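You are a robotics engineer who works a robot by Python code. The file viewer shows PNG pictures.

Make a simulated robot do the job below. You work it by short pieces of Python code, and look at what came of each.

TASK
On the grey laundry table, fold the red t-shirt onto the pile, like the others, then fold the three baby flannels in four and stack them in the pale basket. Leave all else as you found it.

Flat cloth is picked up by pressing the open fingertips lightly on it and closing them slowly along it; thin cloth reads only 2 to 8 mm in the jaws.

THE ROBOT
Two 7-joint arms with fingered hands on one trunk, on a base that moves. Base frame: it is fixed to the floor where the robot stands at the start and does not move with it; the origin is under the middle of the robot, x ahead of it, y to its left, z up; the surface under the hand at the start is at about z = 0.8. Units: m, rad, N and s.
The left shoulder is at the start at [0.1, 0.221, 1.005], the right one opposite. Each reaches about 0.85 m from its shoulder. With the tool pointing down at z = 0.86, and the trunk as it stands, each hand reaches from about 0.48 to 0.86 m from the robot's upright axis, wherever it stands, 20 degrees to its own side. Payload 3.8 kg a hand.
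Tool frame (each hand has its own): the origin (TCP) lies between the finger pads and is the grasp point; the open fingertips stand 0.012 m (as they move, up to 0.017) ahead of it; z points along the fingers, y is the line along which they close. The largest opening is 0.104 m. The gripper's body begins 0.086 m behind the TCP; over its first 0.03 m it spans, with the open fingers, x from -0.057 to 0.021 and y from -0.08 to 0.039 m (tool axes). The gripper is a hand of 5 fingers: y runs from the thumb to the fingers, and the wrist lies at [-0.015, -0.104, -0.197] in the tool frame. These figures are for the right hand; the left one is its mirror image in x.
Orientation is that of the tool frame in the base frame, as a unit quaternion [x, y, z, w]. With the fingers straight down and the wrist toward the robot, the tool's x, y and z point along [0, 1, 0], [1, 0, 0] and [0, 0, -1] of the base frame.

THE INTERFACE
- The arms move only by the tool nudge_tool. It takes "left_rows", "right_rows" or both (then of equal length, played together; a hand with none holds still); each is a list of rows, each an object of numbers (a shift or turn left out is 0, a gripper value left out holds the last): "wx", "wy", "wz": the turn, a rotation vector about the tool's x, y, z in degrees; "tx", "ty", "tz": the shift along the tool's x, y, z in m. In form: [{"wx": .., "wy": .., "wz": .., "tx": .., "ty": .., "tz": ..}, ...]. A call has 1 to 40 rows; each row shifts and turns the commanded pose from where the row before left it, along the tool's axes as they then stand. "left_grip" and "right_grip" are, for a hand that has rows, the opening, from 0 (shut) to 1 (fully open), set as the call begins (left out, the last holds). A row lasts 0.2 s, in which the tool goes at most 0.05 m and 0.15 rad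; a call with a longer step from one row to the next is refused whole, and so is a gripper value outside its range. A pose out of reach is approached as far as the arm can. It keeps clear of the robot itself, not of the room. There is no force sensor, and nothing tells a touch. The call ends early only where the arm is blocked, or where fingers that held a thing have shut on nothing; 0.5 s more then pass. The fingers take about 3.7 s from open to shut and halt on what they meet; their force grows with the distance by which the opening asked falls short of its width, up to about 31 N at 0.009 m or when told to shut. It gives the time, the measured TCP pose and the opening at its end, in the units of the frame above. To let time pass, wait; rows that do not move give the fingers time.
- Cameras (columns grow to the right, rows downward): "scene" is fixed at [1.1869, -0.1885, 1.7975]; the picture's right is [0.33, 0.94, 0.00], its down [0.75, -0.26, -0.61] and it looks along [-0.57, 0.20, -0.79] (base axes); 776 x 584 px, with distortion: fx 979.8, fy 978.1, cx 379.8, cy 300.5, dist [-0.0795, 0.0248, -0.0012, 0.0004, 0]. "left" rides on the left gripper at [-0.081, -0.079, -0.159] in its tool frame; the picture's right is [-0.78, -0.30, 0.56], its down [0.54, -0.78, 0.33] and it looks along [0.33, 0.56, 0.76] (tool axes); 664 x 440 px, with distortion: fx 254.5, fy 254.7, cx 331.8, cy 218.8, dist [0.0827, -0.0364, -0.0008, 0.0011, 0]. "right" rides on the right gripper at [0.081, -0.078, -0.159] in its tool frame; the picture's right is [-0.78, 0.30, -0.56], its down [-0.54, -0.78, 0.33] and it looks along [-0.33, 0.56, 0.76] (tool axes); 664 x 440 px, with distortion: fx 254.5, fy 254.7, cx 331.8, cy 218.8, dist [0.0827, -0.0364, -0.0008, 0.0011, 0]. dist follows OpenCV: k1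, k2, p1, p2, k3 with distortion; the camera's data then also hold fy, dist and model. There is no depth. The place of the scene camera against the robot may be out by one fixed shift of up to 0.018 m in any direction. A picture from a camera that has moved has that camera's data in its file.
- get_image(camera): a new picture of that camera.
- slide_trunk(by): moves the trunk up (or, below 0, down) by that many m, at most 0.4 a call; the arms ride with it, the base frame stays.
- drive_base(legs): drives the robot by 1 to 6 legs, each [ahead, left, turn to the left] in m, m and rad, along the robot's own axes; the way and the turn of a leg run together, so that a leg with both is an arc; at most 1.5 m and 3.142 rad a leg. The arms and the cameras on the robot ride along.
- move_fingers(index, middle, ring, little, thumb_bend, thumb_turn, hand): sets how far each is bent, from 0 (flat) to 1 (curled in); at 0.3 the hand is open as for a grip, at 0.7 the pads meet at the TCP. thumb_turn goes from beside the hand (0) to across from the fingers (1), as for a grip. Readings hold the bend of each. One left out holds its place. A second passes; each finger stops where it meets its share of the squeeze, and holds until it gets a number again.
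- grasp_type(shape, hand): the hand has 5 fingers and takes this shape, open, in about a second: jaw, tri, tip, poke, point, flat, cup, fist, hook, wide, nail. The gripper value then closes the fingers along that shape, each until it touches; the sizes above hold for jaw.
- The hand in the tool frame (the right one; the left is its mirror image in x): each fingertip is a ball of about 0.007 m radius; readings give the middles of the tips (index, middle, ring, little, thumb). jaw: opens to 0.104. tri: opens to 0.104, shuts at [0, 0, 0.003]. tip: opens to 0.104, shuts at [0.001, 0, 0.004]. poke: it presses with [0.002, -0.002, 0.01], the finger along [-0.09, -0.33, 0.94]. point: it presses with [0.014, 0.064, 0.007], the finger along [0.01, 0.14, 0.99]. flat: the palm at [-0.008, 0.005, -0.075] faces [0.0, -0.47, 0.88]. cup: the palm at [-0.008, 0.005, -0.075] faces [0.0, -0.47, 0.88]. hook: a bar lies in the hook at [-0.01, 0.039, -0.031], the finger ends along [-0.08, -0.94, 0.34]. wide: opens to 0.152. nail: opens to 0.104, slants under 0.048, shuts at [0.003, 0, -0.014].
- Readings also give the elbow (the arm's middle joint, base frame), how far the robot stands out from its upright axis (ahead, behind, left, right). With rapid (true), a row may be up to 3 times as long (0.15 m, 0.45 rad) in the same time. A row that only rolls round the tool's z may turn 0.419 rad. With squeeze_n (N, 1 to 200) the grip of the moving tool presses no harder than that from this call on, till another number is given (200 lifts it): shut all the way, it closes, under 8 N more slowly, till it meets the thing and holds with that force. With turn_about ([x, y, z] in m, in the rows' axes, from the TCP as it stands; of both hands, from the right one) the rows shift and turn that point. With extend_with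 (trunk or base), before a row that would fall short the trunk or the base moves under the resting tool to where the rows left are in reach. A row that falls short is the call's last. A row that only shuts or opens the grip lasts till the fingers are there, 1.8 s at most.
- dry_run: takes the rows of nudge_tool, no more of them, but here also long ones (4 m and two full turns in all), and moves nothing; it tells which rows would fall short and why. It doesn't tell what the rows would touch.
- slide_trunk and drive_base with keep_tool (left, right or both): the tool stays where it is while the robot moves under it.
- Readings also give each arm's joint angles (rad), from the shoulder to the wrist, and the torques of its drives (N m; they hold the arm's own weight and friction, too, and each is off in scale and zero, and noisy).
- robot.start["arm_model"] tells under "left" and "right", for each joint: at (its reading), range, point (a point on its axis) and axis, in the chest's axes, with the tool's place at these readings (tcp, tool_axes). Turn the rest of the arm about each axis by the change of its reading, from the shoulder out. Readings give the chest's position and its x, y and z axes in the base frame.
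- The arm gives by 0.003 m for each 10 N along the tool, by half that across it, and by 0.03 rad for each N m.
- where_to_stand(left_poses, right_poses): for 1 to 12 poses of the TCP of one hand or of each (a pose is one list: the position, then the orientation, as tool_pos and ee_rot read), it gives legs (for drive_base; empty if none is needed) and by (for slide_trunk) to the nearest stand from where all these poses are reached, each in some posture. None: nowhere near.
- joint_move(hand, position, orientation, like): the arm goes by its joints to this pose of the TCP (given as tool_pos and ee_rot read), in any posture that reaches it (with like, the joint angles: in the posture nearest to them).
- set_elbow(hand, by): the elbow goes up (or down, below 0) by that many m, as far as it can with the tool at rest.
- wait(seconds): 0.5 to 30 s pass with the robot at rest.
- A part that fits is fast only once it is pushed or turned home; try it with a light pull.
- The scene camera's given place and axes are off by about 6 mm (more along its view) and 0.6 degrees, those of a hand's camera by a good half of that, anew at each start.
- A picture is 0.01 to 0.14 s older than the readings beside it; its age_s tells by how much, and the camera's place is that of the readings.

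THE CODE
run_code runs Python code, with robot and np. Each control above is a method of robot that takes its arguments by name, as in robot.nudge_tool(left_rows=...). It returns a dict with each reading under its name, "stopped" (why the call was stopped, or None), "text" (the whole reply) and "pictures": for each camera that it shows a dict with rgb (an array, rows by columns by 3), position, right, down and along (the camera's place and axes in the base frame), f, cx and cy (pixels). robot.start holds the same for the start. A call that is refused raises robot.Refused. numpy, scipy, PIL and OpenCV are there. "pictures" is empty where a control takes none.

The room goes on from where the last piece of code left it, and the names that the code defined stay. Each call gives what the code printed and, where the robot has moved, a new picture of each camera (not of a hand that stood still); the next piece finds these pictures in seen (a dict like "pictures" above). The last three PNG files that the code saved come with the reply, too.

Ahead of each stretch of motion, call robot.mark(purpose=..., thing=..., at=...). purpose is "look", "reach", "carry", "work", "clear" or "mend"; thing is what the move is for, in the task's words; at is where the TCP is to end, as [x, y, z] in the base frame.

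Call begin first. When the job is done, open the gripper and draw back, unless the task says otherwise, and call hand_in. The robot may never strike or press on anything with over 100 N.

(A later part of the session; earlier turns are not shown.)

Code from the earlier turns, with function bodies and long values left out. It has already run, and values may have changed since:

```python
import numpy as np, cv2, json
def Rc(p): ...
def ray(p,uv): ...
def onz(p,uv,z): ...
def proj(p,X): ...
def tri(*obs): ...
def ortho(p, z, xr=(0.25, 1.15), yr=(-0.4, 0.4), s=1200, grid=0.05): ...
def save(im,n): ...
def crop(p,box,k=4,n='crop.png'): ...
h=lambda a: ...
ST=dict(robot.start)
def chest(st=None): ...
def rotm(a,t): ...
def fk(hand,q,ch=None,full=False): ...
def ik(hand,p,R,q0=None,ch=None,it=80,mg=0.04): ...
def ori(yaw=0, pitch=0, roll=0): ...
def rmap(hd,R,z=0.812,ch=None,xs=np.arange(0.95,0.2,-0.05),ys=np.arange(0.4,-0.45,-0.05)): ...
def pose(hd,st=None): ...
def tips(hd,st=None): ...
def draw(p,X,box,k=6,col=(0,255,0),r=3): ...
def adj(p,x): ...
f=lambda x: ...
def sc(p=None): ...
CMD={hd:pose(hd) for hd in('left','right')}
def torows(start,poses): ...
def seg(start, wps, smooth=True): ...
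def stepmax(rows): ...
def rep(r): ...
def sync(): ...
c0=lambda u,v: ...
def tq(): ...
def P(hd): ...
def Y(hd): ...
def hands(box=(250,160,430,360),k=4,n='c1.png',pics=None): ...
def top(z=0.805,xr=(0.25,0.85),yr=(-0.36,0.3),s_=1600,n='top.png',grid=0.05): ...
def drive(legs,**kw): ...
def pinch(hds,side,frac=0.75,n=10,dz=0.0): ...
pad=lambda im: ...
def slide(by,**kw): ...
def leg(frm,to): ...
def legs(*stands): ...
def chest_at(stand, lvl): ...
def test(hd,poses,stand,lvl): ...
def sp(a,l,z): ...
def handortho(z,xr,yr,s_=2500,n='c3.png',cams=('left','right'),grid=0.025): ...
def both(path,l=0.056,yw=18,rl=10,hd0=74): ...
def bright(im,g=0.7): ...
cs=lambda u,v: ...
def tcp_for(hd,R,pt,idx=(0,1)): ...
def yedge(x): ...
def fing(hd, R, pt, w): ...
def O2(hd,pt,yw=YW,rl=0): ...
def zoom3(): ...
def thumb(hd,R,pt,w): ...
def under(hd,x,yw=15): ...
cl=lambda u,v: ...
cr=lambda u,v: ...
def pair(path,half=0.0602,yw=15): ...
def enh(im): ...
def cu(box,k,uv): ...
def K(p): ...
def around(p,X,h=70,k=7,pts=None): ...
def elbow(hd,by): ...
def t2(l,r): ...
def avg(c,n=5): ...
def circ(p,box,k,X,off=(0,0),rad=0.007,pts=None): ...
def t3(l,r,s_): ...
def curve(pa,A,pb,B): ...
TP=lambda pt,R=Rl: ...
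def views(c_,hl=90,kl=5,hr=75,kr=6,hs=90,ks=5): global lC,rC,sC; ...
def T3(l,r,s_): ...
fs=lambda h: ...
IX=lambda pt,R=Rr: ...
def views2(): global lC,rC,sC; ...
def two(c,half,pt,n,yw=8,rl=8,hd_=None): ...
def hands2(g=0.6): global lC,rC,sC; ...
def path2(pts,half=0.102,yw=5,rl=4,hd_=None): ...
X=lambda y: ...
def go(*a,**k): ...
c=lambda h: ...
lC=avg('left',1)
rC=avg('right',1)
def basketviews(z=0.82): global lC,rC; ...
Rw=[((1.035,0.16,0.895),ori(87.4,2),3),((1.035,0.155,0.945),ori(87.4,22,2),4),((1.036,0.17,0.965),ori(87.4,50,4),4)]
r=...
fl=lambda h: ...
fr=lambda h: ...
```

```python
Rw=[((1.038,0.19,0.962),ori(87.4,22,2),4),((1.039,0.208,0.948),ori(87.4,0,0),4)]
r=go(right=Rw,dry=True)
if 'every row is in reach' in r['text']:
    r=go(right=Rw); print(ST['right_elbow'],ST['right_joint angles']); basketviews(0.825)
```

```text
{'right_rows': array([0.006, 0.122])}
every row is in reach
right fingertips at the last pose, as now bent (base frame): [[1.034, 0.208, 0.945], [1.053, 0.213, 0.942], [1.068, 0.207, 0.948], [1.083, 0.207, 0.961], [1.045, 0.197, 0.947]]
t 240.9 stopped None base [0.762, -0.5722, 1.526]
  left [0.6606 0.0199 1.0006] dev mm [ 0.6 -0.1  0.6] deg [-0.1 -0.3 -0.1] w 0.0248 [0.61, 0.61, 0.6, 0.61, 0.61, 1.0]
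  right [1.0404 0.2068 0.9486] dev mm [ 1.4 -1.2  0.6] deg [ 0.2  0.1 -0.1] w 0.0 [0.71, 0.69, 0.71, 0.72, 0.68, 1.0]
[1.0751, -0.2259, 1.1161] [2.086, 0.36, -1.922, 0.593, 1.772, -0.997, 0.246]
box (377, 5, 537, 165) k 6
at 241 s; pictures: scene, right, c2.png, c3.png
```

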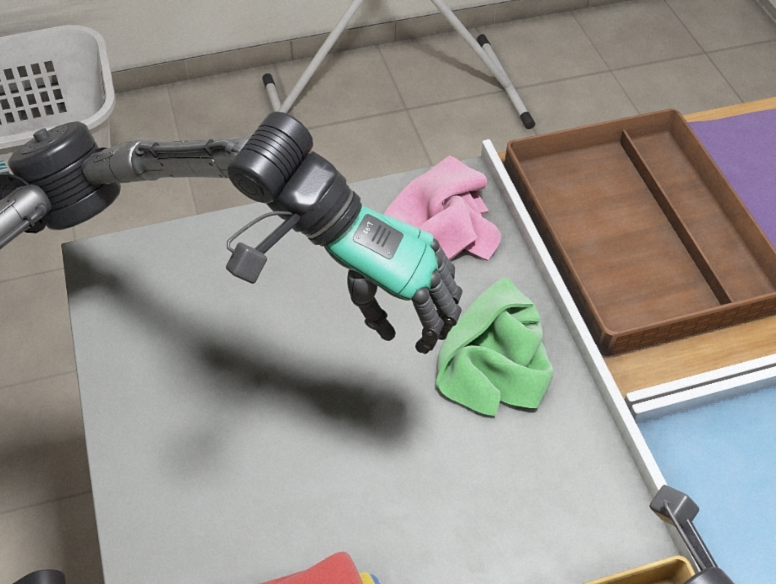

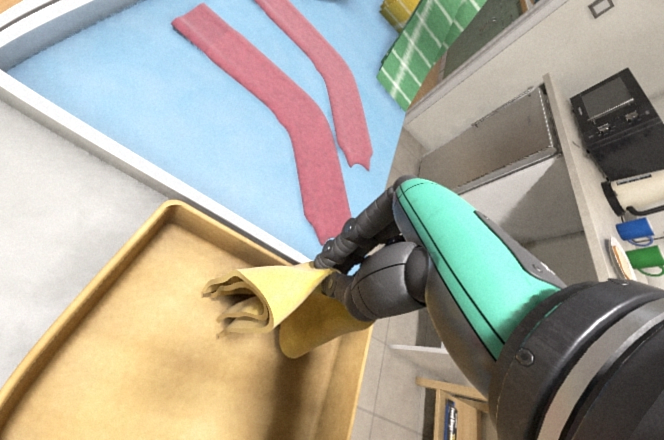

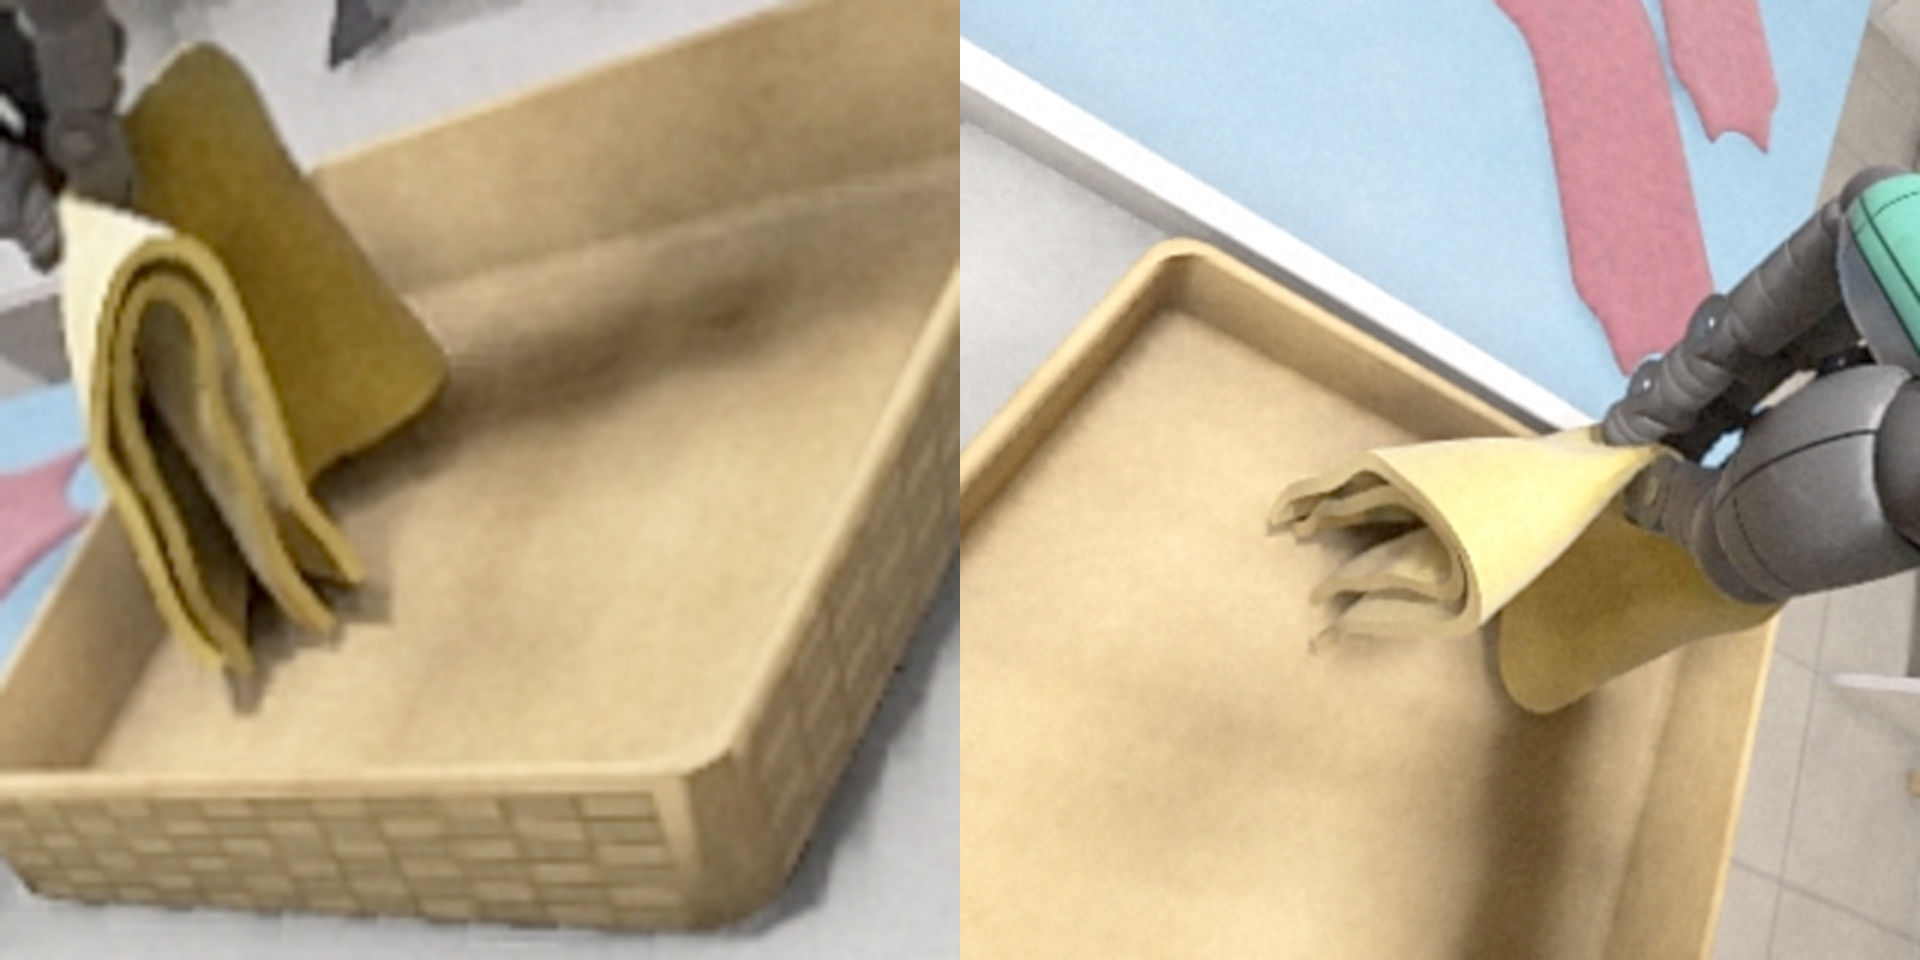

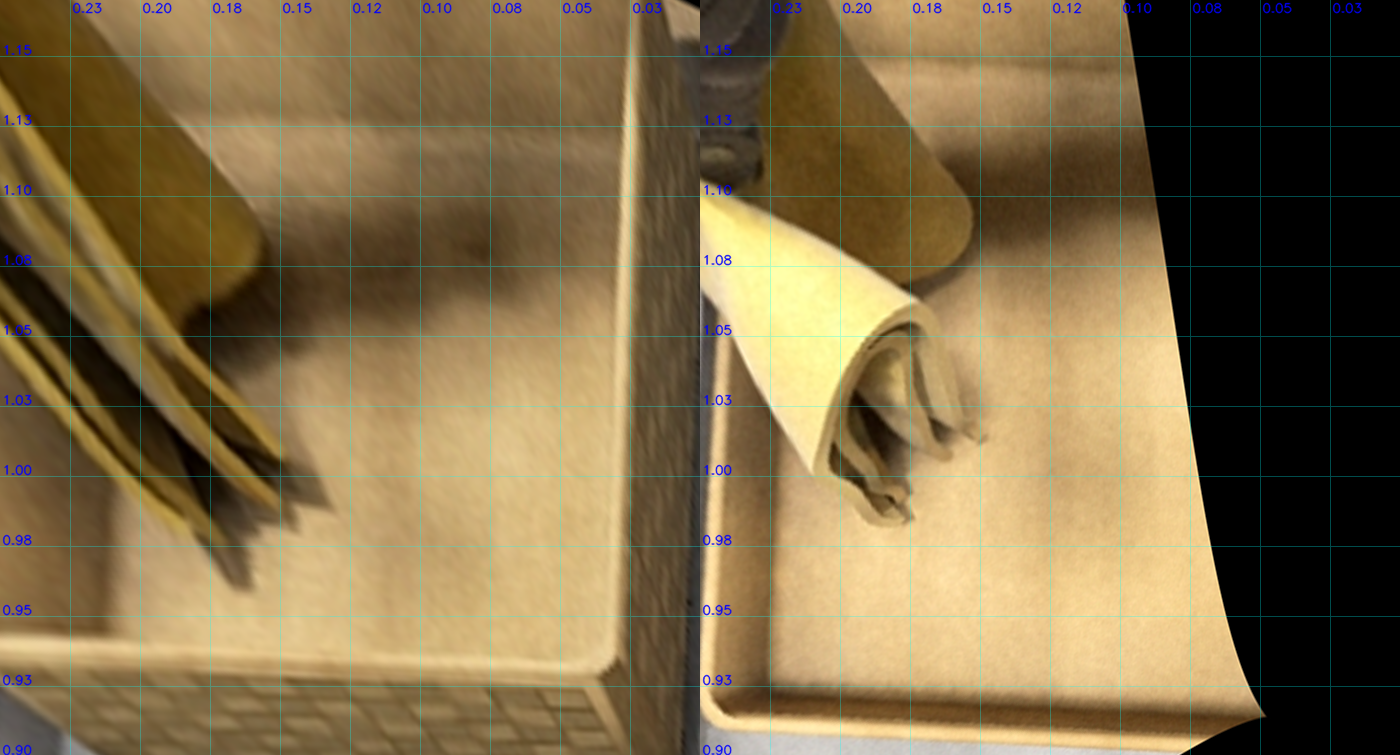

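```python
def lay(yc,zf=0.0,rl=0,x0=1.075):
    X_=lambda x:(x,yc-0.045*(x-1.035))
    return [((*X_(x0),0.948+zf),ori(177.4,-6,rl),7),((*X_(x0-0.008),0.928+zf),ori(177.4,-10,rl),2),((*X_(x0-0.035),0.907+zf),ori(177.4,-23,rl*0.6),3),((*X_(x0-0.064),0.881+zf),ori(177.4,-39,rl*0.3),3),((*X_(x0-0.086),0.858+zf*0.6),ori(177.4,-53,0),3)]
for yc,rl in((0.11,0),(0.10,0),(0.10,-5)):
    Rw=[((1.055,0.15,0.956),ori(130,-2,0),6)]+lay(yc,0,rl)
    print(yc,rl,test('right',[(a,b) for a,b,_ in Rw],ST['robot x, y, heading'],0.04))
    r=go(right=Rw,dry=True)
```

```text
0.11 0 ['ok(q4 0.57 q6 -1.24)', '24mm(q4 0.37 q6 -1.69)', '19mm(q4 0.36 q6 -1.67)', '9mm(q4 0.19 q6 -1.70)', '6mm(q4 0.19 q6 -1.66)', '14mm(q4 0.07 q6 -1.63)']
{'right_rows': array([0.013, 0.124])}
right hand would fall short: row 10, 11, 12, 13, 16, 17, 18, 19, 20, 21, 22, 23, 24 (row 10: the arm is stretched; short by 0.003 m and 0.052 rad; the last pose is in reach with the trunk moved by -0.05 m; with extend_with the robot looks for a place from which the rows are in reach)
right fingertips at the last pose, as now bent (base frame): [[0.992, 0.105, 0.857], [0.992, 0.123, 0.851], [0.991, 0.139, 0.857], [0.981, 0.155, 0.864], [0.998, 0.117, 0.866]]
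0.1 0 ['ok(q4 0.57 q6 -1.24)', '17mm(q4 0.32 q6 -1.73)', '10mm(q4 0.24 q6 -1.77)', 'ok(q4 0.19 q6 -1.72)', 'ok(q4 0.33 q6 -1.69)', '5mm(q4 0.19 q6 -1.66)']
{'right_rows': array([0.013, 0.124])}
right hand would fall short: row 12, 13, 19, 20, 21, 22, 23, 24 (row 12: the arm is stretched; short by 0.005 m and 0.122 rad; the last pose is in reach with the trunk moved by -0.05 m; with extend_with the robot looks for a place from which the rows are in reach)
right fingertips at the last pose, as now bent (base frame): [[0.992, 0.095, 0.857], [0.992, 0.113, 0.851], [0.991, 0.129, 0.857], [0.981, 0.145, 0.864], [0.998, 0.107, 0.866]]
0.1 -5 ['ok(q4 0.57 q6 -1.24)', '2mm(q4 0.19 q6 -1.76)', 'ok(q4 0.41 q6 -1.72)', 'ok(q4 0.54 q6 -1.70)', 'ok(q4 0.49 q6 -1.69)', '5mm(q4 0.19 q6 -1.66)']
{'right_rows': array([0.013, 0.124])}
right hand would fall short: row 24 (row 24: the arm is stretched; short by 0.003 m and 0.035 rad; the last pose is in reach with the trunk moved by -0.05 m; with extend_with the robot looks for a place from which the rows are in reach)
right fingertips at the last pose, as now bent (base frame): [[0.992, 0.095, 0.856], [0.992, 0.113, 0.851], [0.991, 0.129, 0.857], [0.981, 0.145, 0.864], [0.998, 0.107, 0.866]]
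at 243 s; pictures: scene
```

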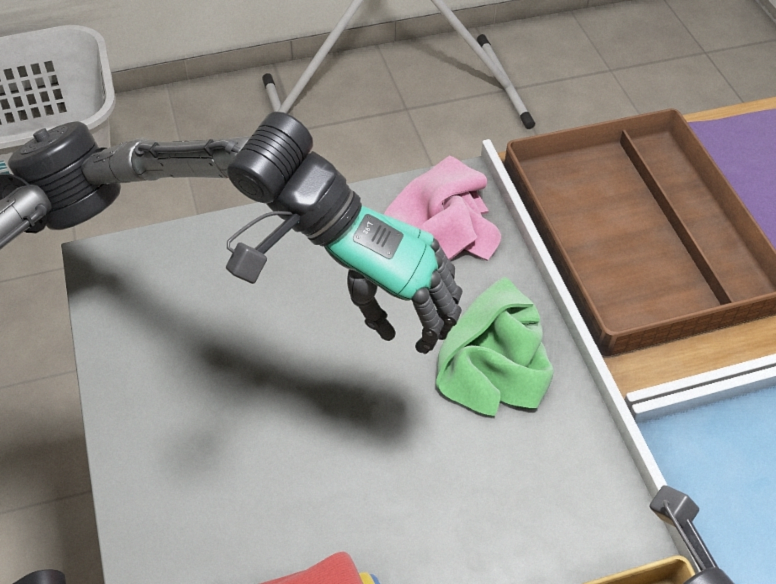

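```python
r=slide(-0.04,keep_tool='both'); print(ST['left_elbow'],ST['right_elbow'])
for yc,rl in((0.112,0),(0.11,-4),(0.103,-4)):
    Rw=[((1.055,0.15,0.956),ori(130,-2,0),6)]+lay(yc,0,rl)
    r=go(right=Rw,dry=True)
    if 'every row is in reach' in r['text']:
        print(yc,rl); r=go(right=Rw[:2]); print(ST['right_elbow'],ST['right_joint angles']); basketviews(0.825); break
```

```text
t 244.0 stopped None base [0.7619, -0.5722, 1.526]
  left [0.6599 0.0204 1.0024] dev mm [0. 0. 0.] deg [0. 0. 0.] w 0.0248 [0.61, 0.61, 0.6, 0.61, 0.61, 1.0]
  right [1.0408 0.2069 0.9503] dev mm [0. 0. 0.] deg [0. 0. 0.] w 0.0 [0.71, 0.69, 0.71, 0.72, 0.68, 1.0]
 chest [0.7652, -0.5089, 1.0167] [[0.0399, 0.9465, -0.3203], [-0.9991, 0.0421, 0.0], [0.0135, 0.32, 0.9473]] [-0.102, 0.354] [0.83, 0.37, 0.5, 0.38]
[0.3539, -0.2402, 0.9799] [1.0918, -0.222, 1.0951]
{'right_rows': array([0.013, 0.125])}
right hand would fall short: row 11, 12, 13, 18, 19, 20, 21, 22, 23, 24 (row 11: the arm is stretched; short by 0.003 m and 0.052 rad; another posture of the arm reaches the last pose; with extend_with the robot looks for a place from which the rows are in reach)
right fingertips at the last pose, as now bent (base frame): [[0.99, 0.108, 0.855], [0.99, 0.126, 0.849], [0.99, 0.142, 0.855], [0.979, 0.157, 0.862], [0.997, 0.119, 0.864]]
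{'right_rows': array([0.013, 0.125])}
right hand would fall short: row 13, 23, 24 (row 13: the arm is stretched; short by 0.002 m and 0.087 rad; another posture of the arm reaches the last pose; with extend_with the robot looks for a place from which the rows are in reach)
right fingertips at the last pose, as now bent (base frame): [[0.99, 0.106, 0.855], [0.991, 0.124, 0.849], [0.99, 0.14, 0.855], [0.979, 0.155, 0.862], [0.997, 0.118, 0.864]]
{'right_rows': array([0.013, 0.125])}
every row is in reach
right fingertips at the last pose, as now bent (base frame): [[0.99, 0.099, 0.855], [0.991, 0.117, 0.849], [0.99, 0.133, 0.855], [0.979, 0.148, 0.862], [0.997, 0.111, 0.864]]
0.103 -4
t 247.7 stopped None base [0.7619, -0.5722, 1.526]
  left [0.66   0.0208 1.0004] dev mm [ 0.1  0.4 -2. ] deg [-0.1  0.  -0. ] w 0.0248 [0.61, 0.61, 0.6, 0.61, 0.61, 1.0]
  right [1.0746 0.1014 0.9463] dev mm [-0.4  0.2 -1.7] deg [-0.3  0.3 -0.3] w 0.0 [0.7, 0.7, 0.72, 0.72, 0.68, 1.0]
[1.0819, -0.2109, 1.074] [2.145, 0.387, -1.559, 0.283, 2.096, -1.784, -1.562]
box (377, 5, 537, 165) k 6
at 248 s; pictures: scene, right, c2.png, c3.png
```

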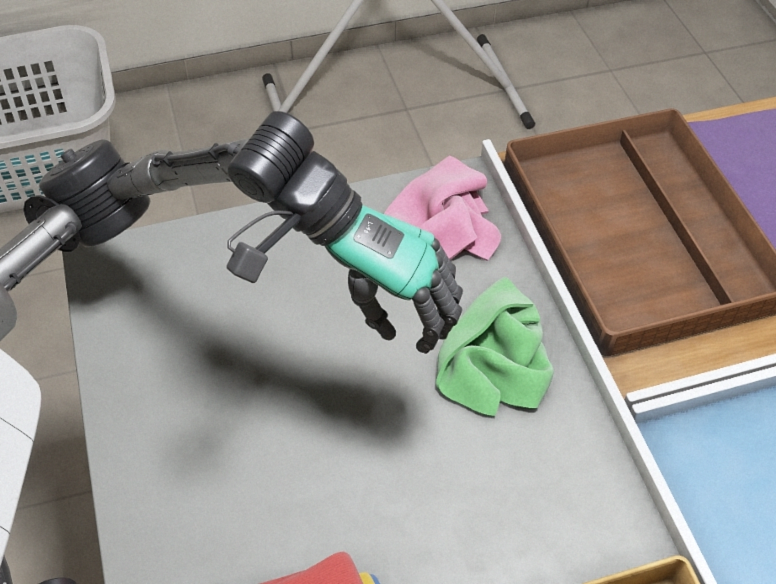

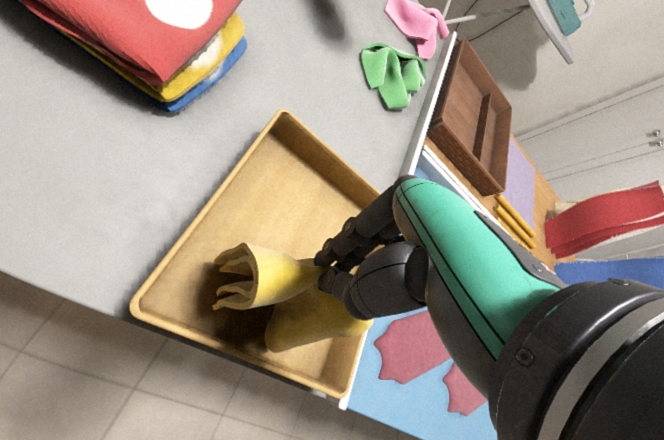

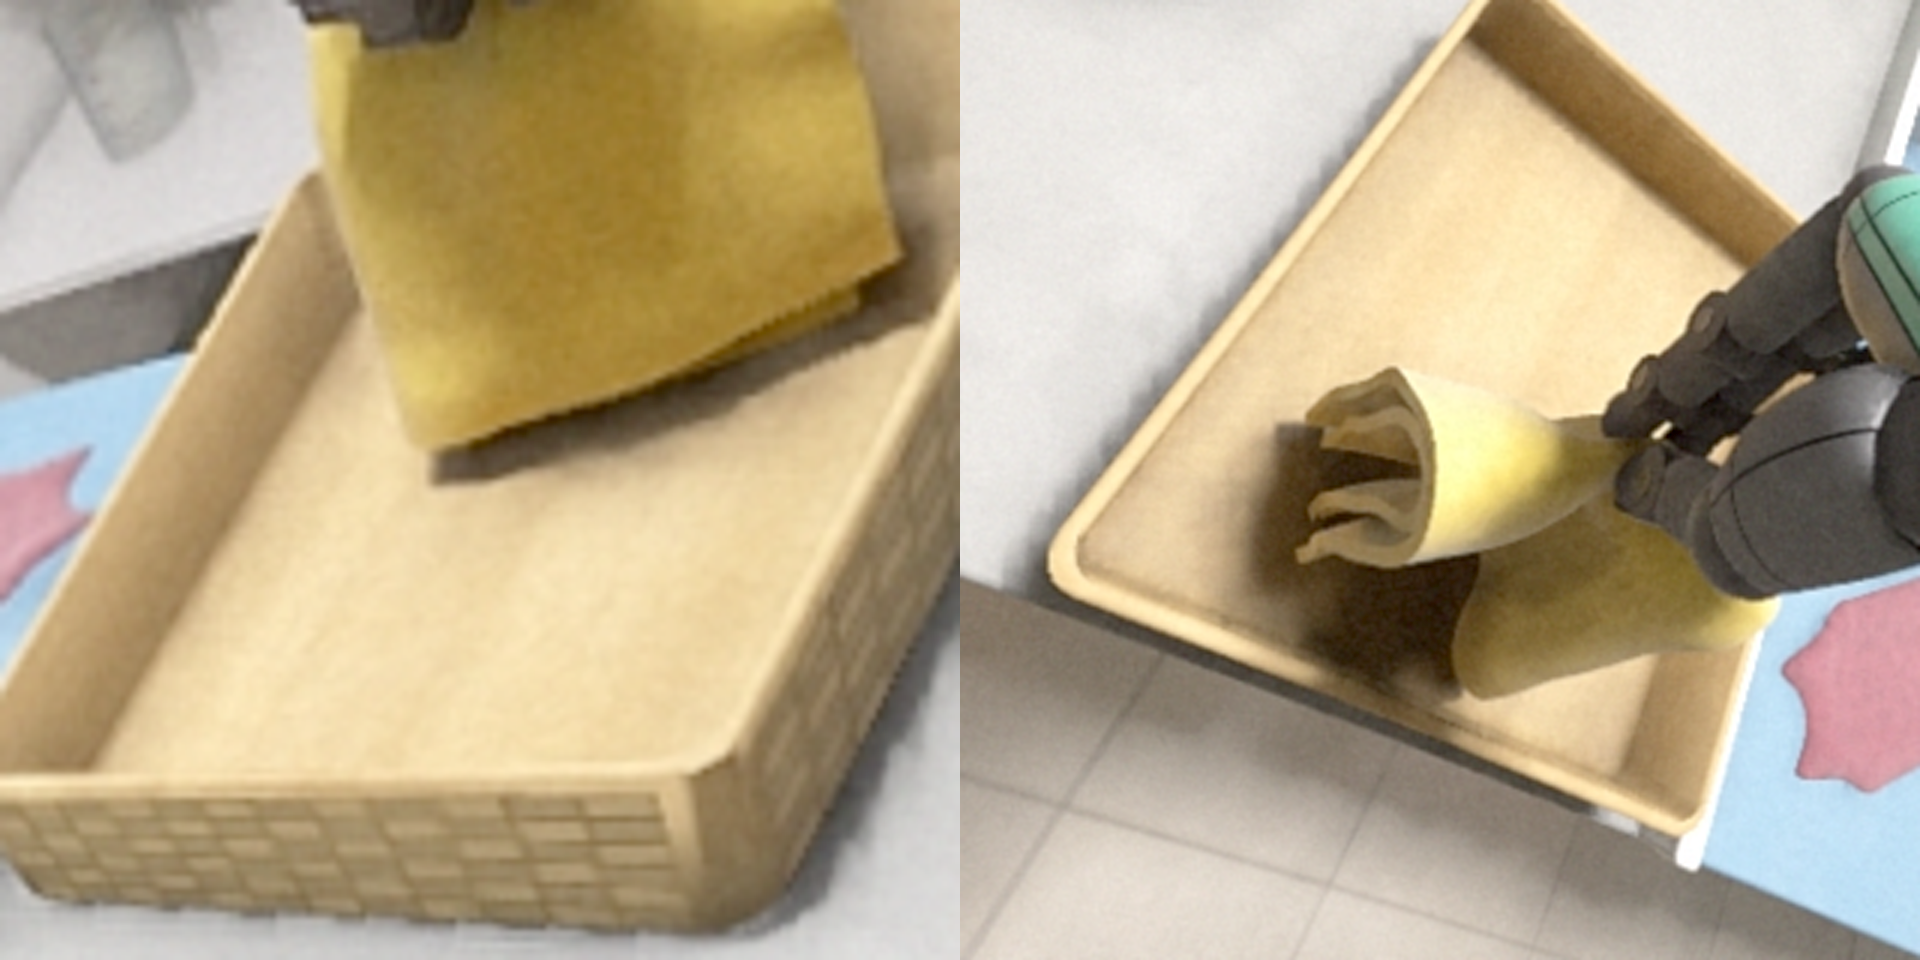

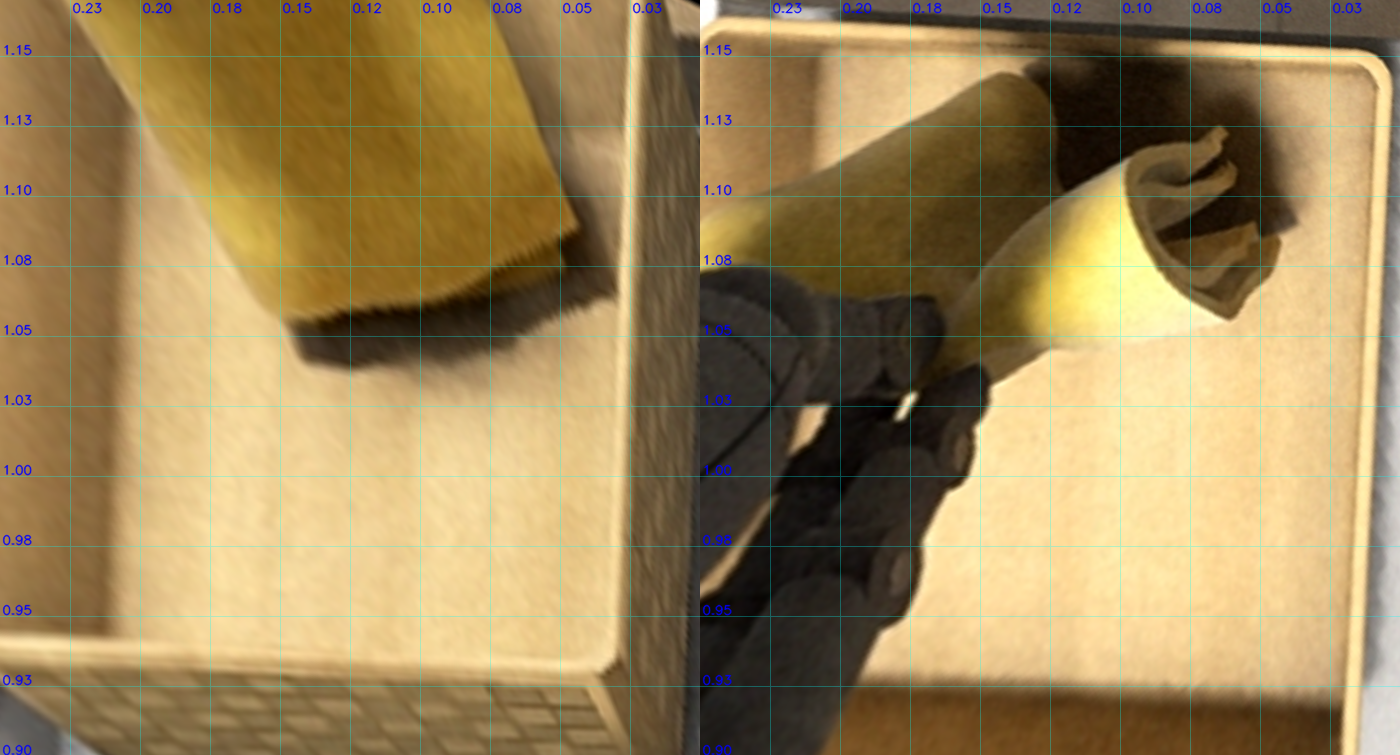

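```python
def lay2(yc,zf=0.0,dx=0.0,yaw=177.4):
    X_=lambda x:(x+dx,yc-0.045*(x-1.035))
    return [((*X_(1.064),0.928+zf),ori(yaw,-9,-4),2),((*X_(1.037),0.917+zf),ori(yaw,-18,-3),3),((*X_(1.01),0.895+zf),ori(yaw,-33,-3),3),((*X_(0.99),0.874+zf*0.8),ori(yaw,-45,-3),2),((*X_(0.979),0.862+zf*0.6),ori(yaw,-52,-4),2)]
Rw=lay2(0.102)
r=go(right=Rw,dry=True)
if 'every row is in reach' in r['text']:
    robot.mark(purpose='carry',thing='yellow flannel',at=[float(v) for v in Rw[-1][0]])
    r=go(right=Rw); print(ST['right_elbow'],ST['right_joint angles']); tq(); basketviews(0.825)
```

```text
{'right_rows': array([0.015, 0.105])}
every row is in reach
right fingertips at the last pose, as now bent (base frame): [[0.98, 0.097, 0.856], [0.98, 0.117, 0.855], [0.979, 0.131, 0.861], [0.967, 0.147, 0.868], [0.986, 0.107, 0.868]]
t 252.6 stopped None base [0.762, -0.5722, 1.526]
  left [0.6605 0.0203 1.0007] dev mm [ 0.6 -0.1 -1.7] deg [-0.1  0.  -0. ] w 0.0248 [0.61, 0.61, 0.6, 0.61, 0.61, 1.0]
  right [0.9801 0.1046 0.8626] dev mm [1.1 0.1 0.6] deg [ 0.3  0.4 -0.3] w 0.0 [0.7, 0.7, 0.72, 0.72, 0.68, 1.0]
[1.0171, -0.1942, 1.0628] [2.129, 0.154, -1.909, 0.721, 1.698, -1.627, -1.093]
    left [13.58, 1.65, 6.45, 0.89, -0.16, 0.96, -0.02] tipz [0.9935 0.9933 0.9957 1.0109 0.9867]
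    right [16.86, -0.31, 3.53, -1.29, 0.33, -0.13, -0.08] tipz [0.8512 0.8503 0.8565 0.8632 0.8618]
box (377, 5, 537, 165) k 6
at 253 s; pictures: scene, right, c2.png, c3.png
```

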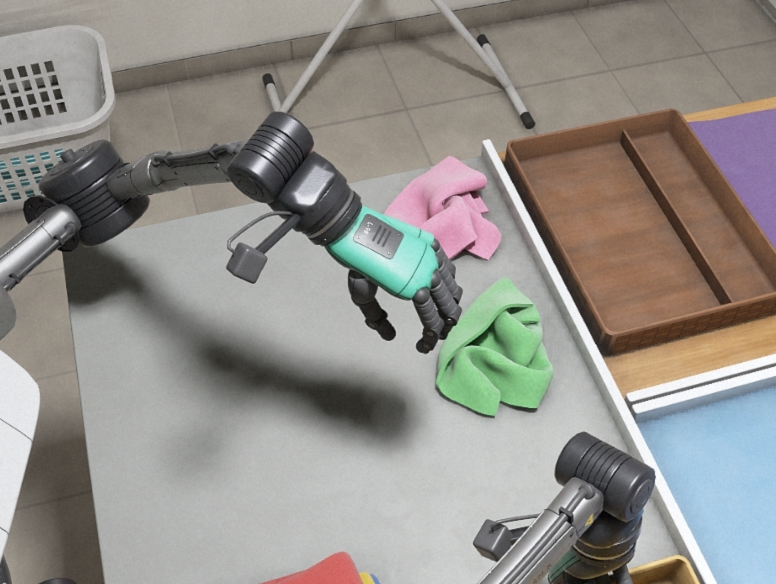

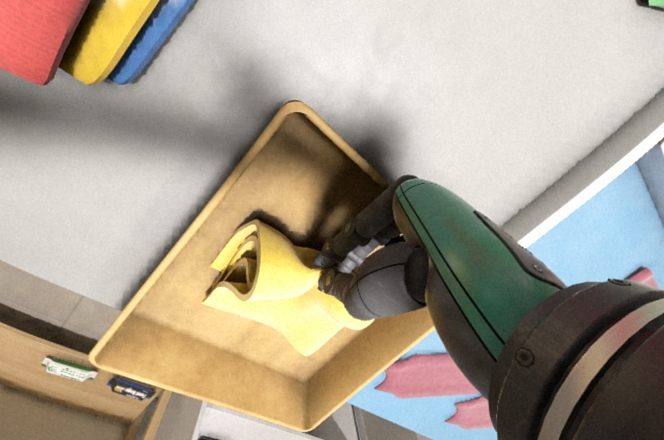

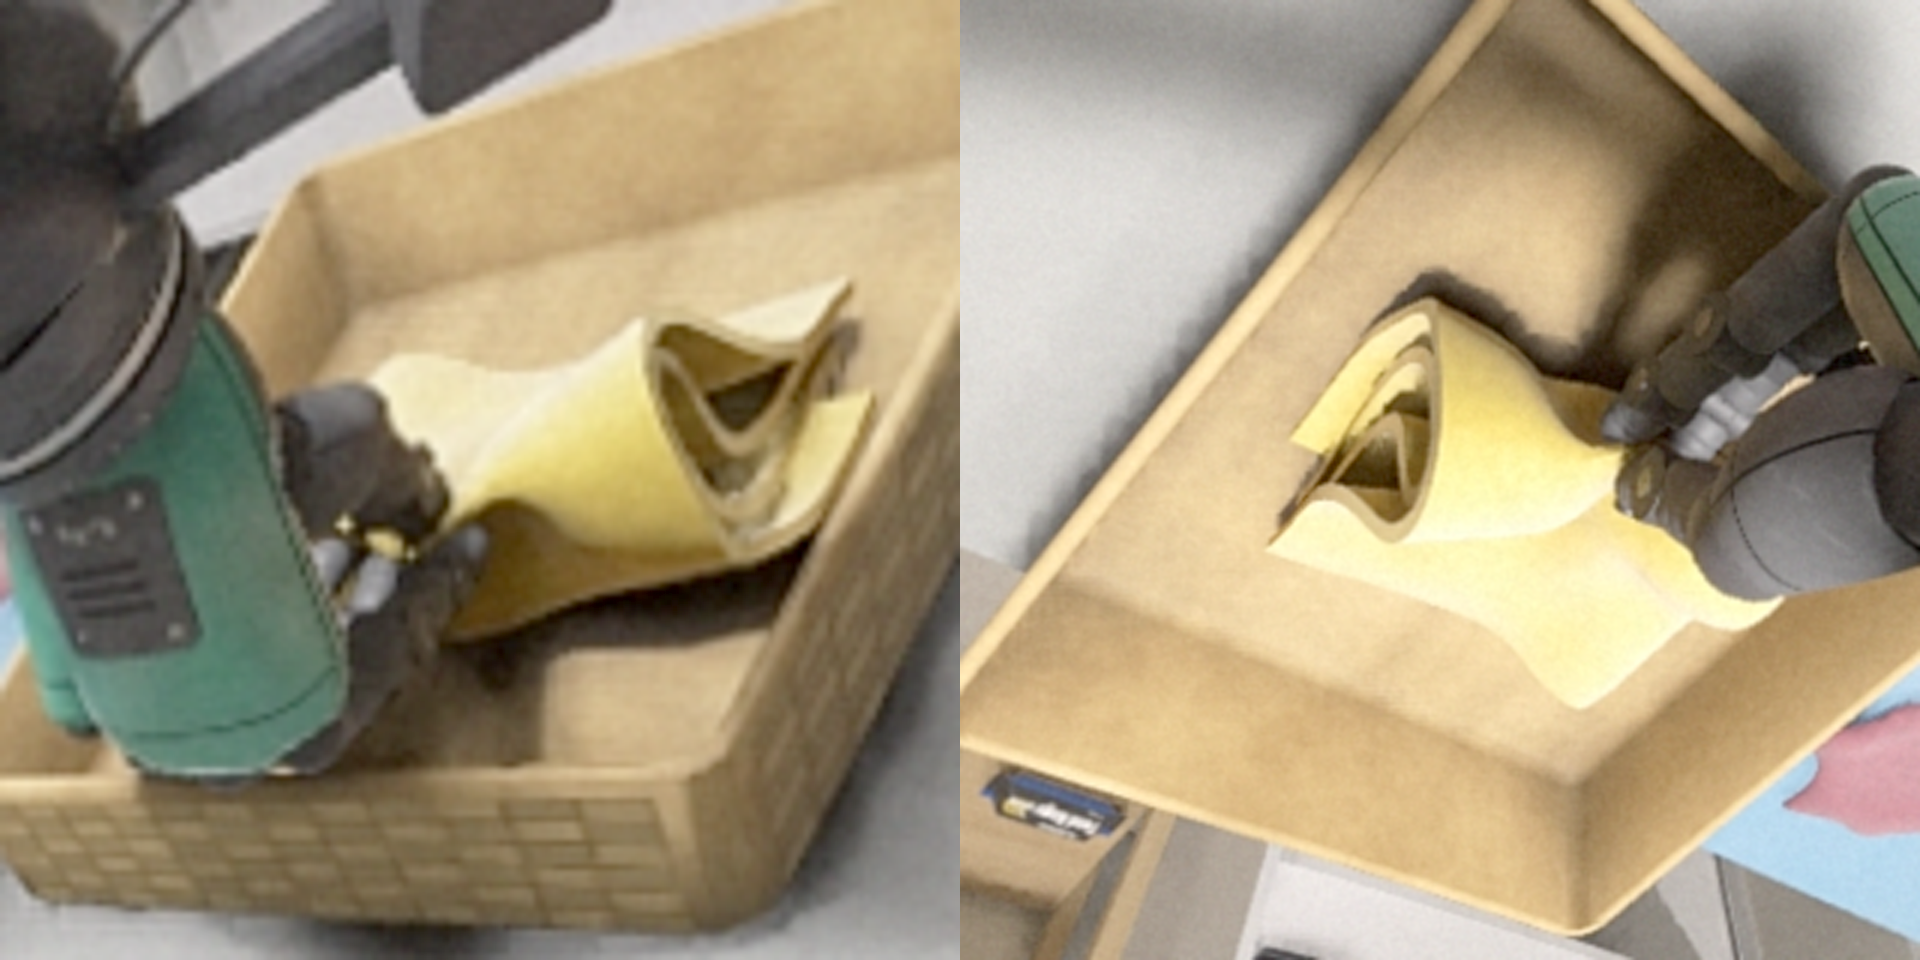

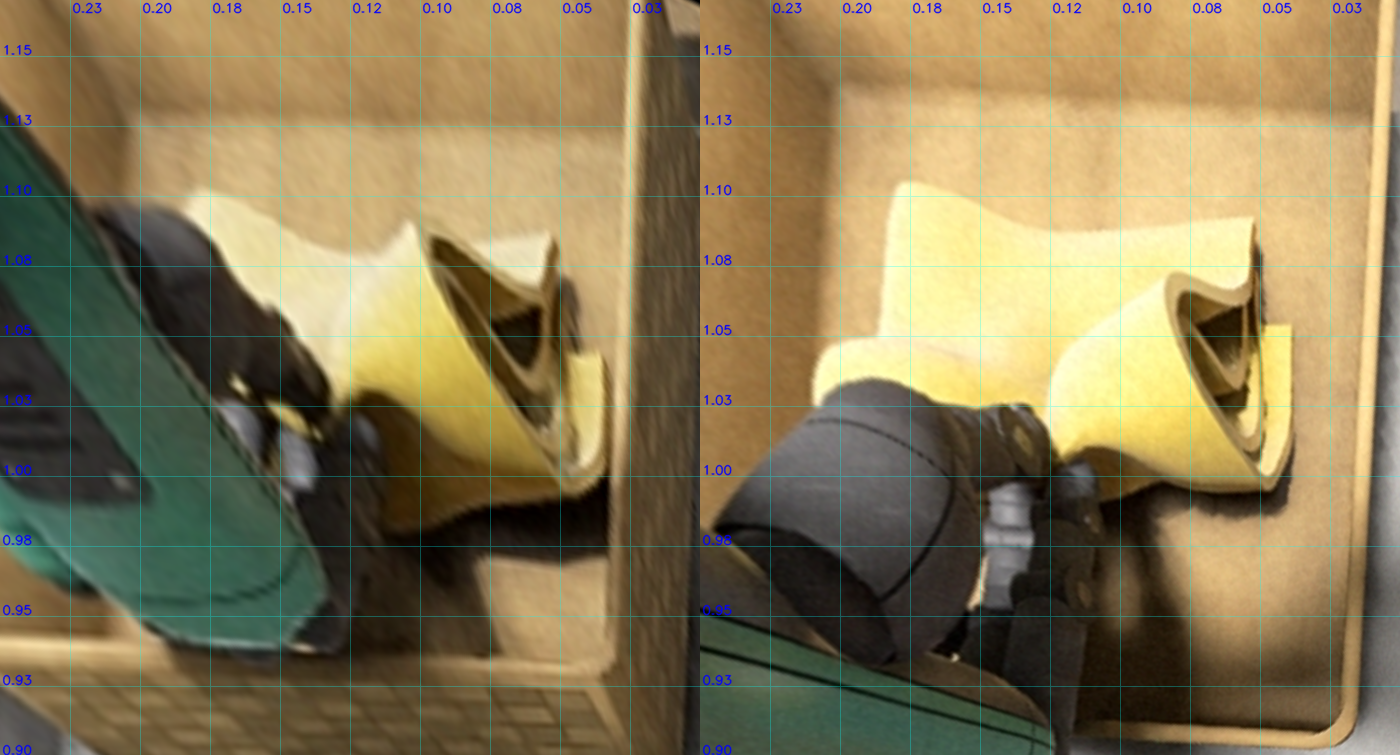

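```python
Ra=ori(177.4,-40,-3); Rb=ori(177.4,-25,-2)
Rw=[((0.972,0.105,0.849),Ra,2),((0.966,0.105,0.835),Rb,3)]
r=go(right=Rw,dry=True)
if 'every row is in reach' in r['text']:
    r=go(right=Rw); tq(); basketviews(0.825)
```

```text
{'right_rows': array([0.008, 0.105])}
every row is in reach
right fingertips at the last pose, as now bent (base frame): [[0.965, 0.098, 0.829], [0.964, 0.117, 0.828], [0.967, 0.132, 0.834], [0.96, 0.148, 0.845], [0.976, 0.107, 0.835]]
t 254.0 stopped None base [0.7619, -0.5722, 1.526]
  left [0.6597 0.0205 1.0005] dev mm [-0.2  0.1 -1.9] deg [-0.1  0.  -0. ] w 0.0248 [0.61, 0.61, 0.6, 0.61, 0.61, 1.0]
  right [0.9651 0.1053 0.8349] dev mm [-0.9  0.3 -0.1] deg [-0.1 -0.1 -0. ] w 0.0 [0.7, 0.7, 0.72, 0.72, 0.68, 1.0]
    left [14.18, 0.94, 6.53, 0.42, -0.22, 0.88, 0.03] tipz [0.9933 0.9931 0.9955 1.0107 0.9865]
    right [17.83, 0.43, 4.75, -1.65, 0.35, -0.06, -0.12] tipz [0.8231 0.8212 0.828  0.839  0.8301]
box (378, 5, 538, 165) k 6
at 254 s; pictures: scene, right, c2.png, c3.png
```

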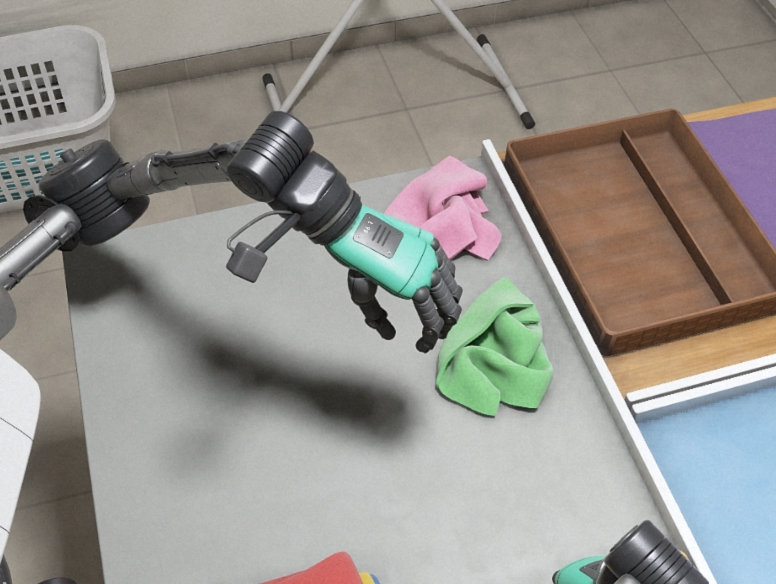

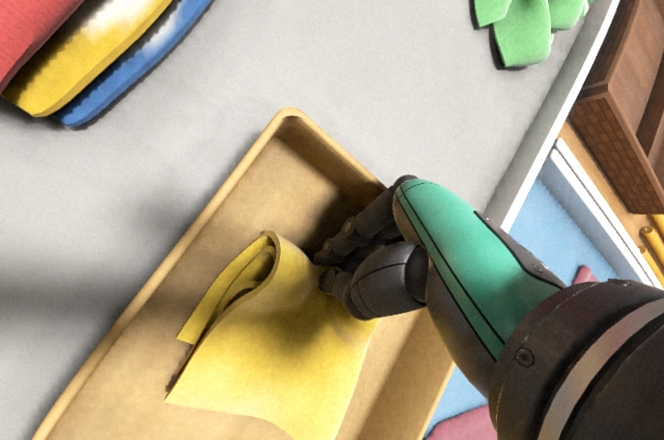

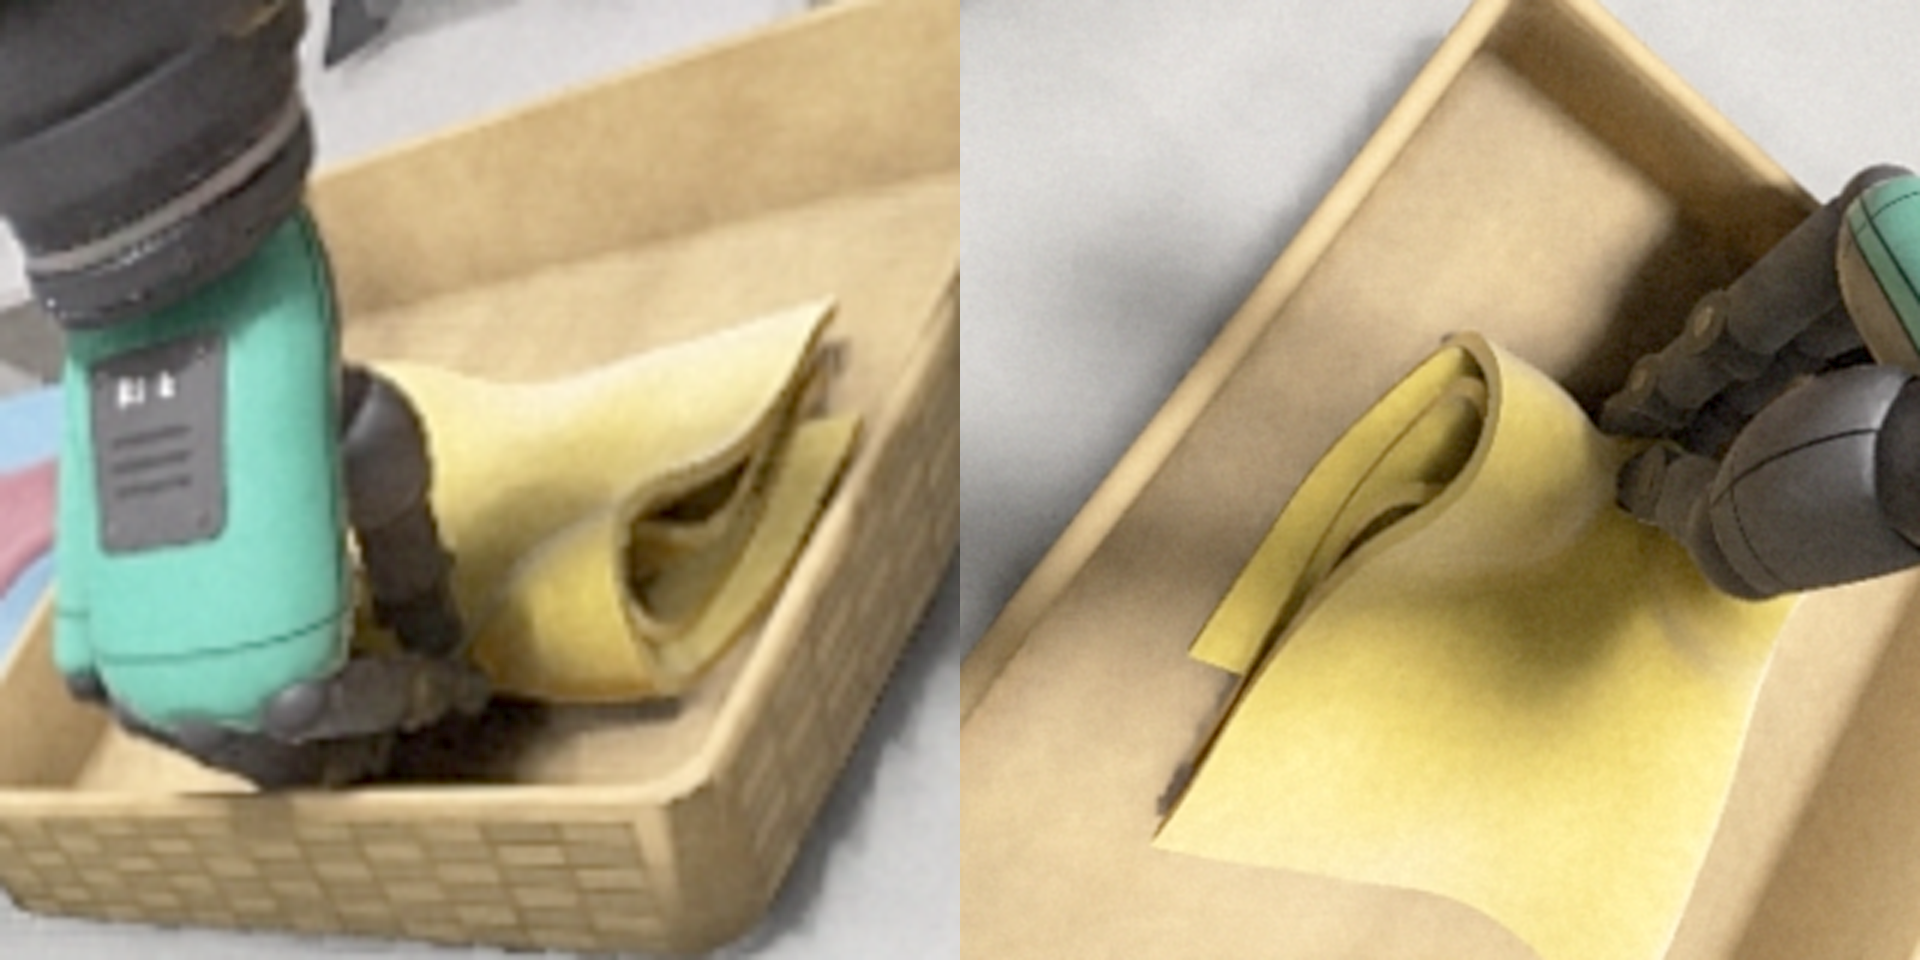

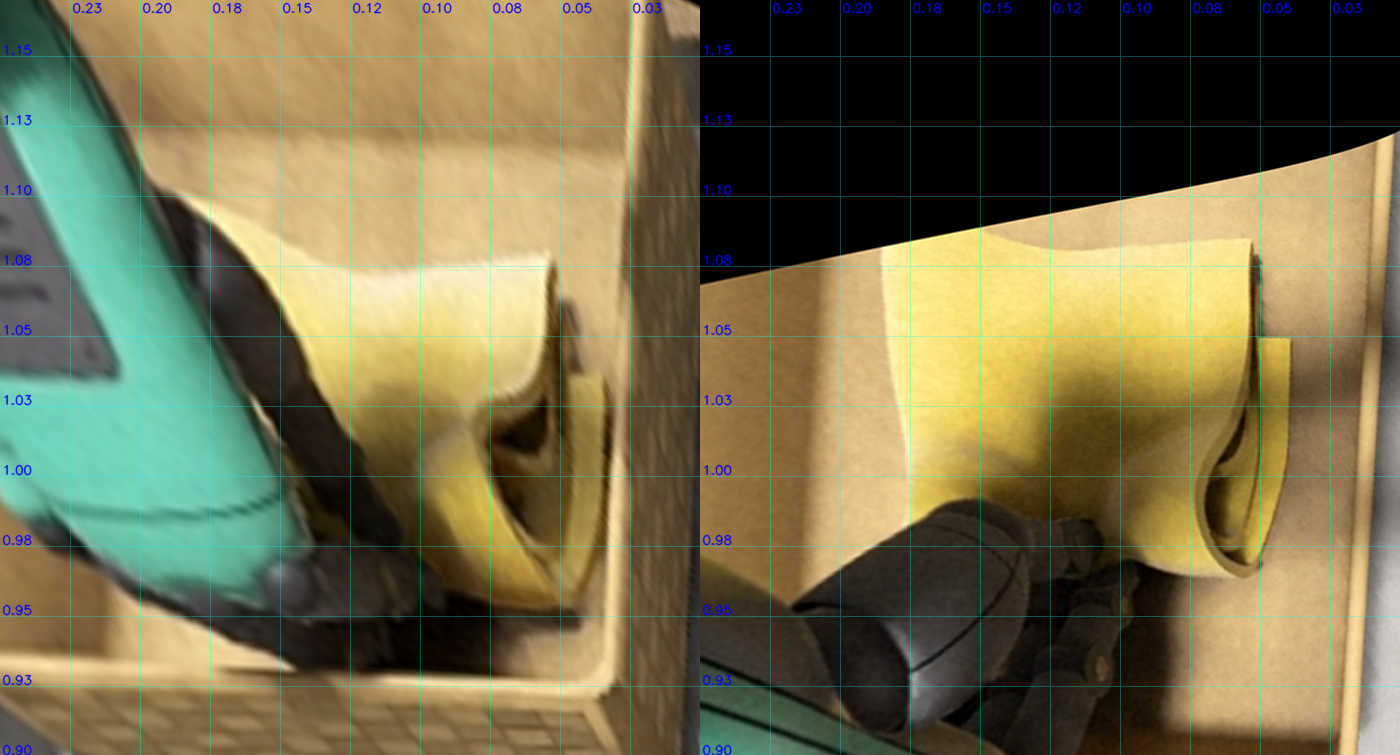

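```python
p,R=CMD['right']
p1=p-0.011*R[:,1]+[0.002,0,0.002]
Rw=[(p1,R,4),(p1+[0.002,0,0.03],ori(177.4,-18,-2),2),((0.95,0.095,0.93),ori(177,-2,0),3)]
r=go(right=Rw,dry=True,smooth=False)
if 'every row is in reach' in r['text']:
    robot.mark(purpose='clear',thing='yellow flannel',at=[0.95,0.095,0.93])
    r=go(right=Rw,rg=0.022/0.104,smooth=False); basketviews(0.82)
```

```text
{'right_rows': array([0.022, 0.094])}
every row is in reach
right fingertips at the last pose, as now bent (base frame): [[0.947, 0.088, 0.925], [0.946, 0.107, 0.923], [0.951, 0.122, 0.928], [0.949, 0.138, 0.941], [0.959, 0.097, 0.927]]
t 256.9 stopped None base [0.7619, -0.5722, 1.526]
  left [0.6599 0.0207 1.0004] dev mm [ 0.   0.3 -2. ] deg [-0.1  0.  -0. ] w 0.0248 [0.61, 0.61, 0.6, 0.61, 0.61, 1.0]
  right [0.9485 0.095  0.9279] dev mm [-1.5  0.  -2.1] deg [-0. -0. -0.] w 0.0201 [0.62, 0.61, 0.62, 0.61, 0.62, 1.0]
box (378, 5, 538, 165) k 6
at 257 s; pictures: scene, right, c2.png, c3.png
```

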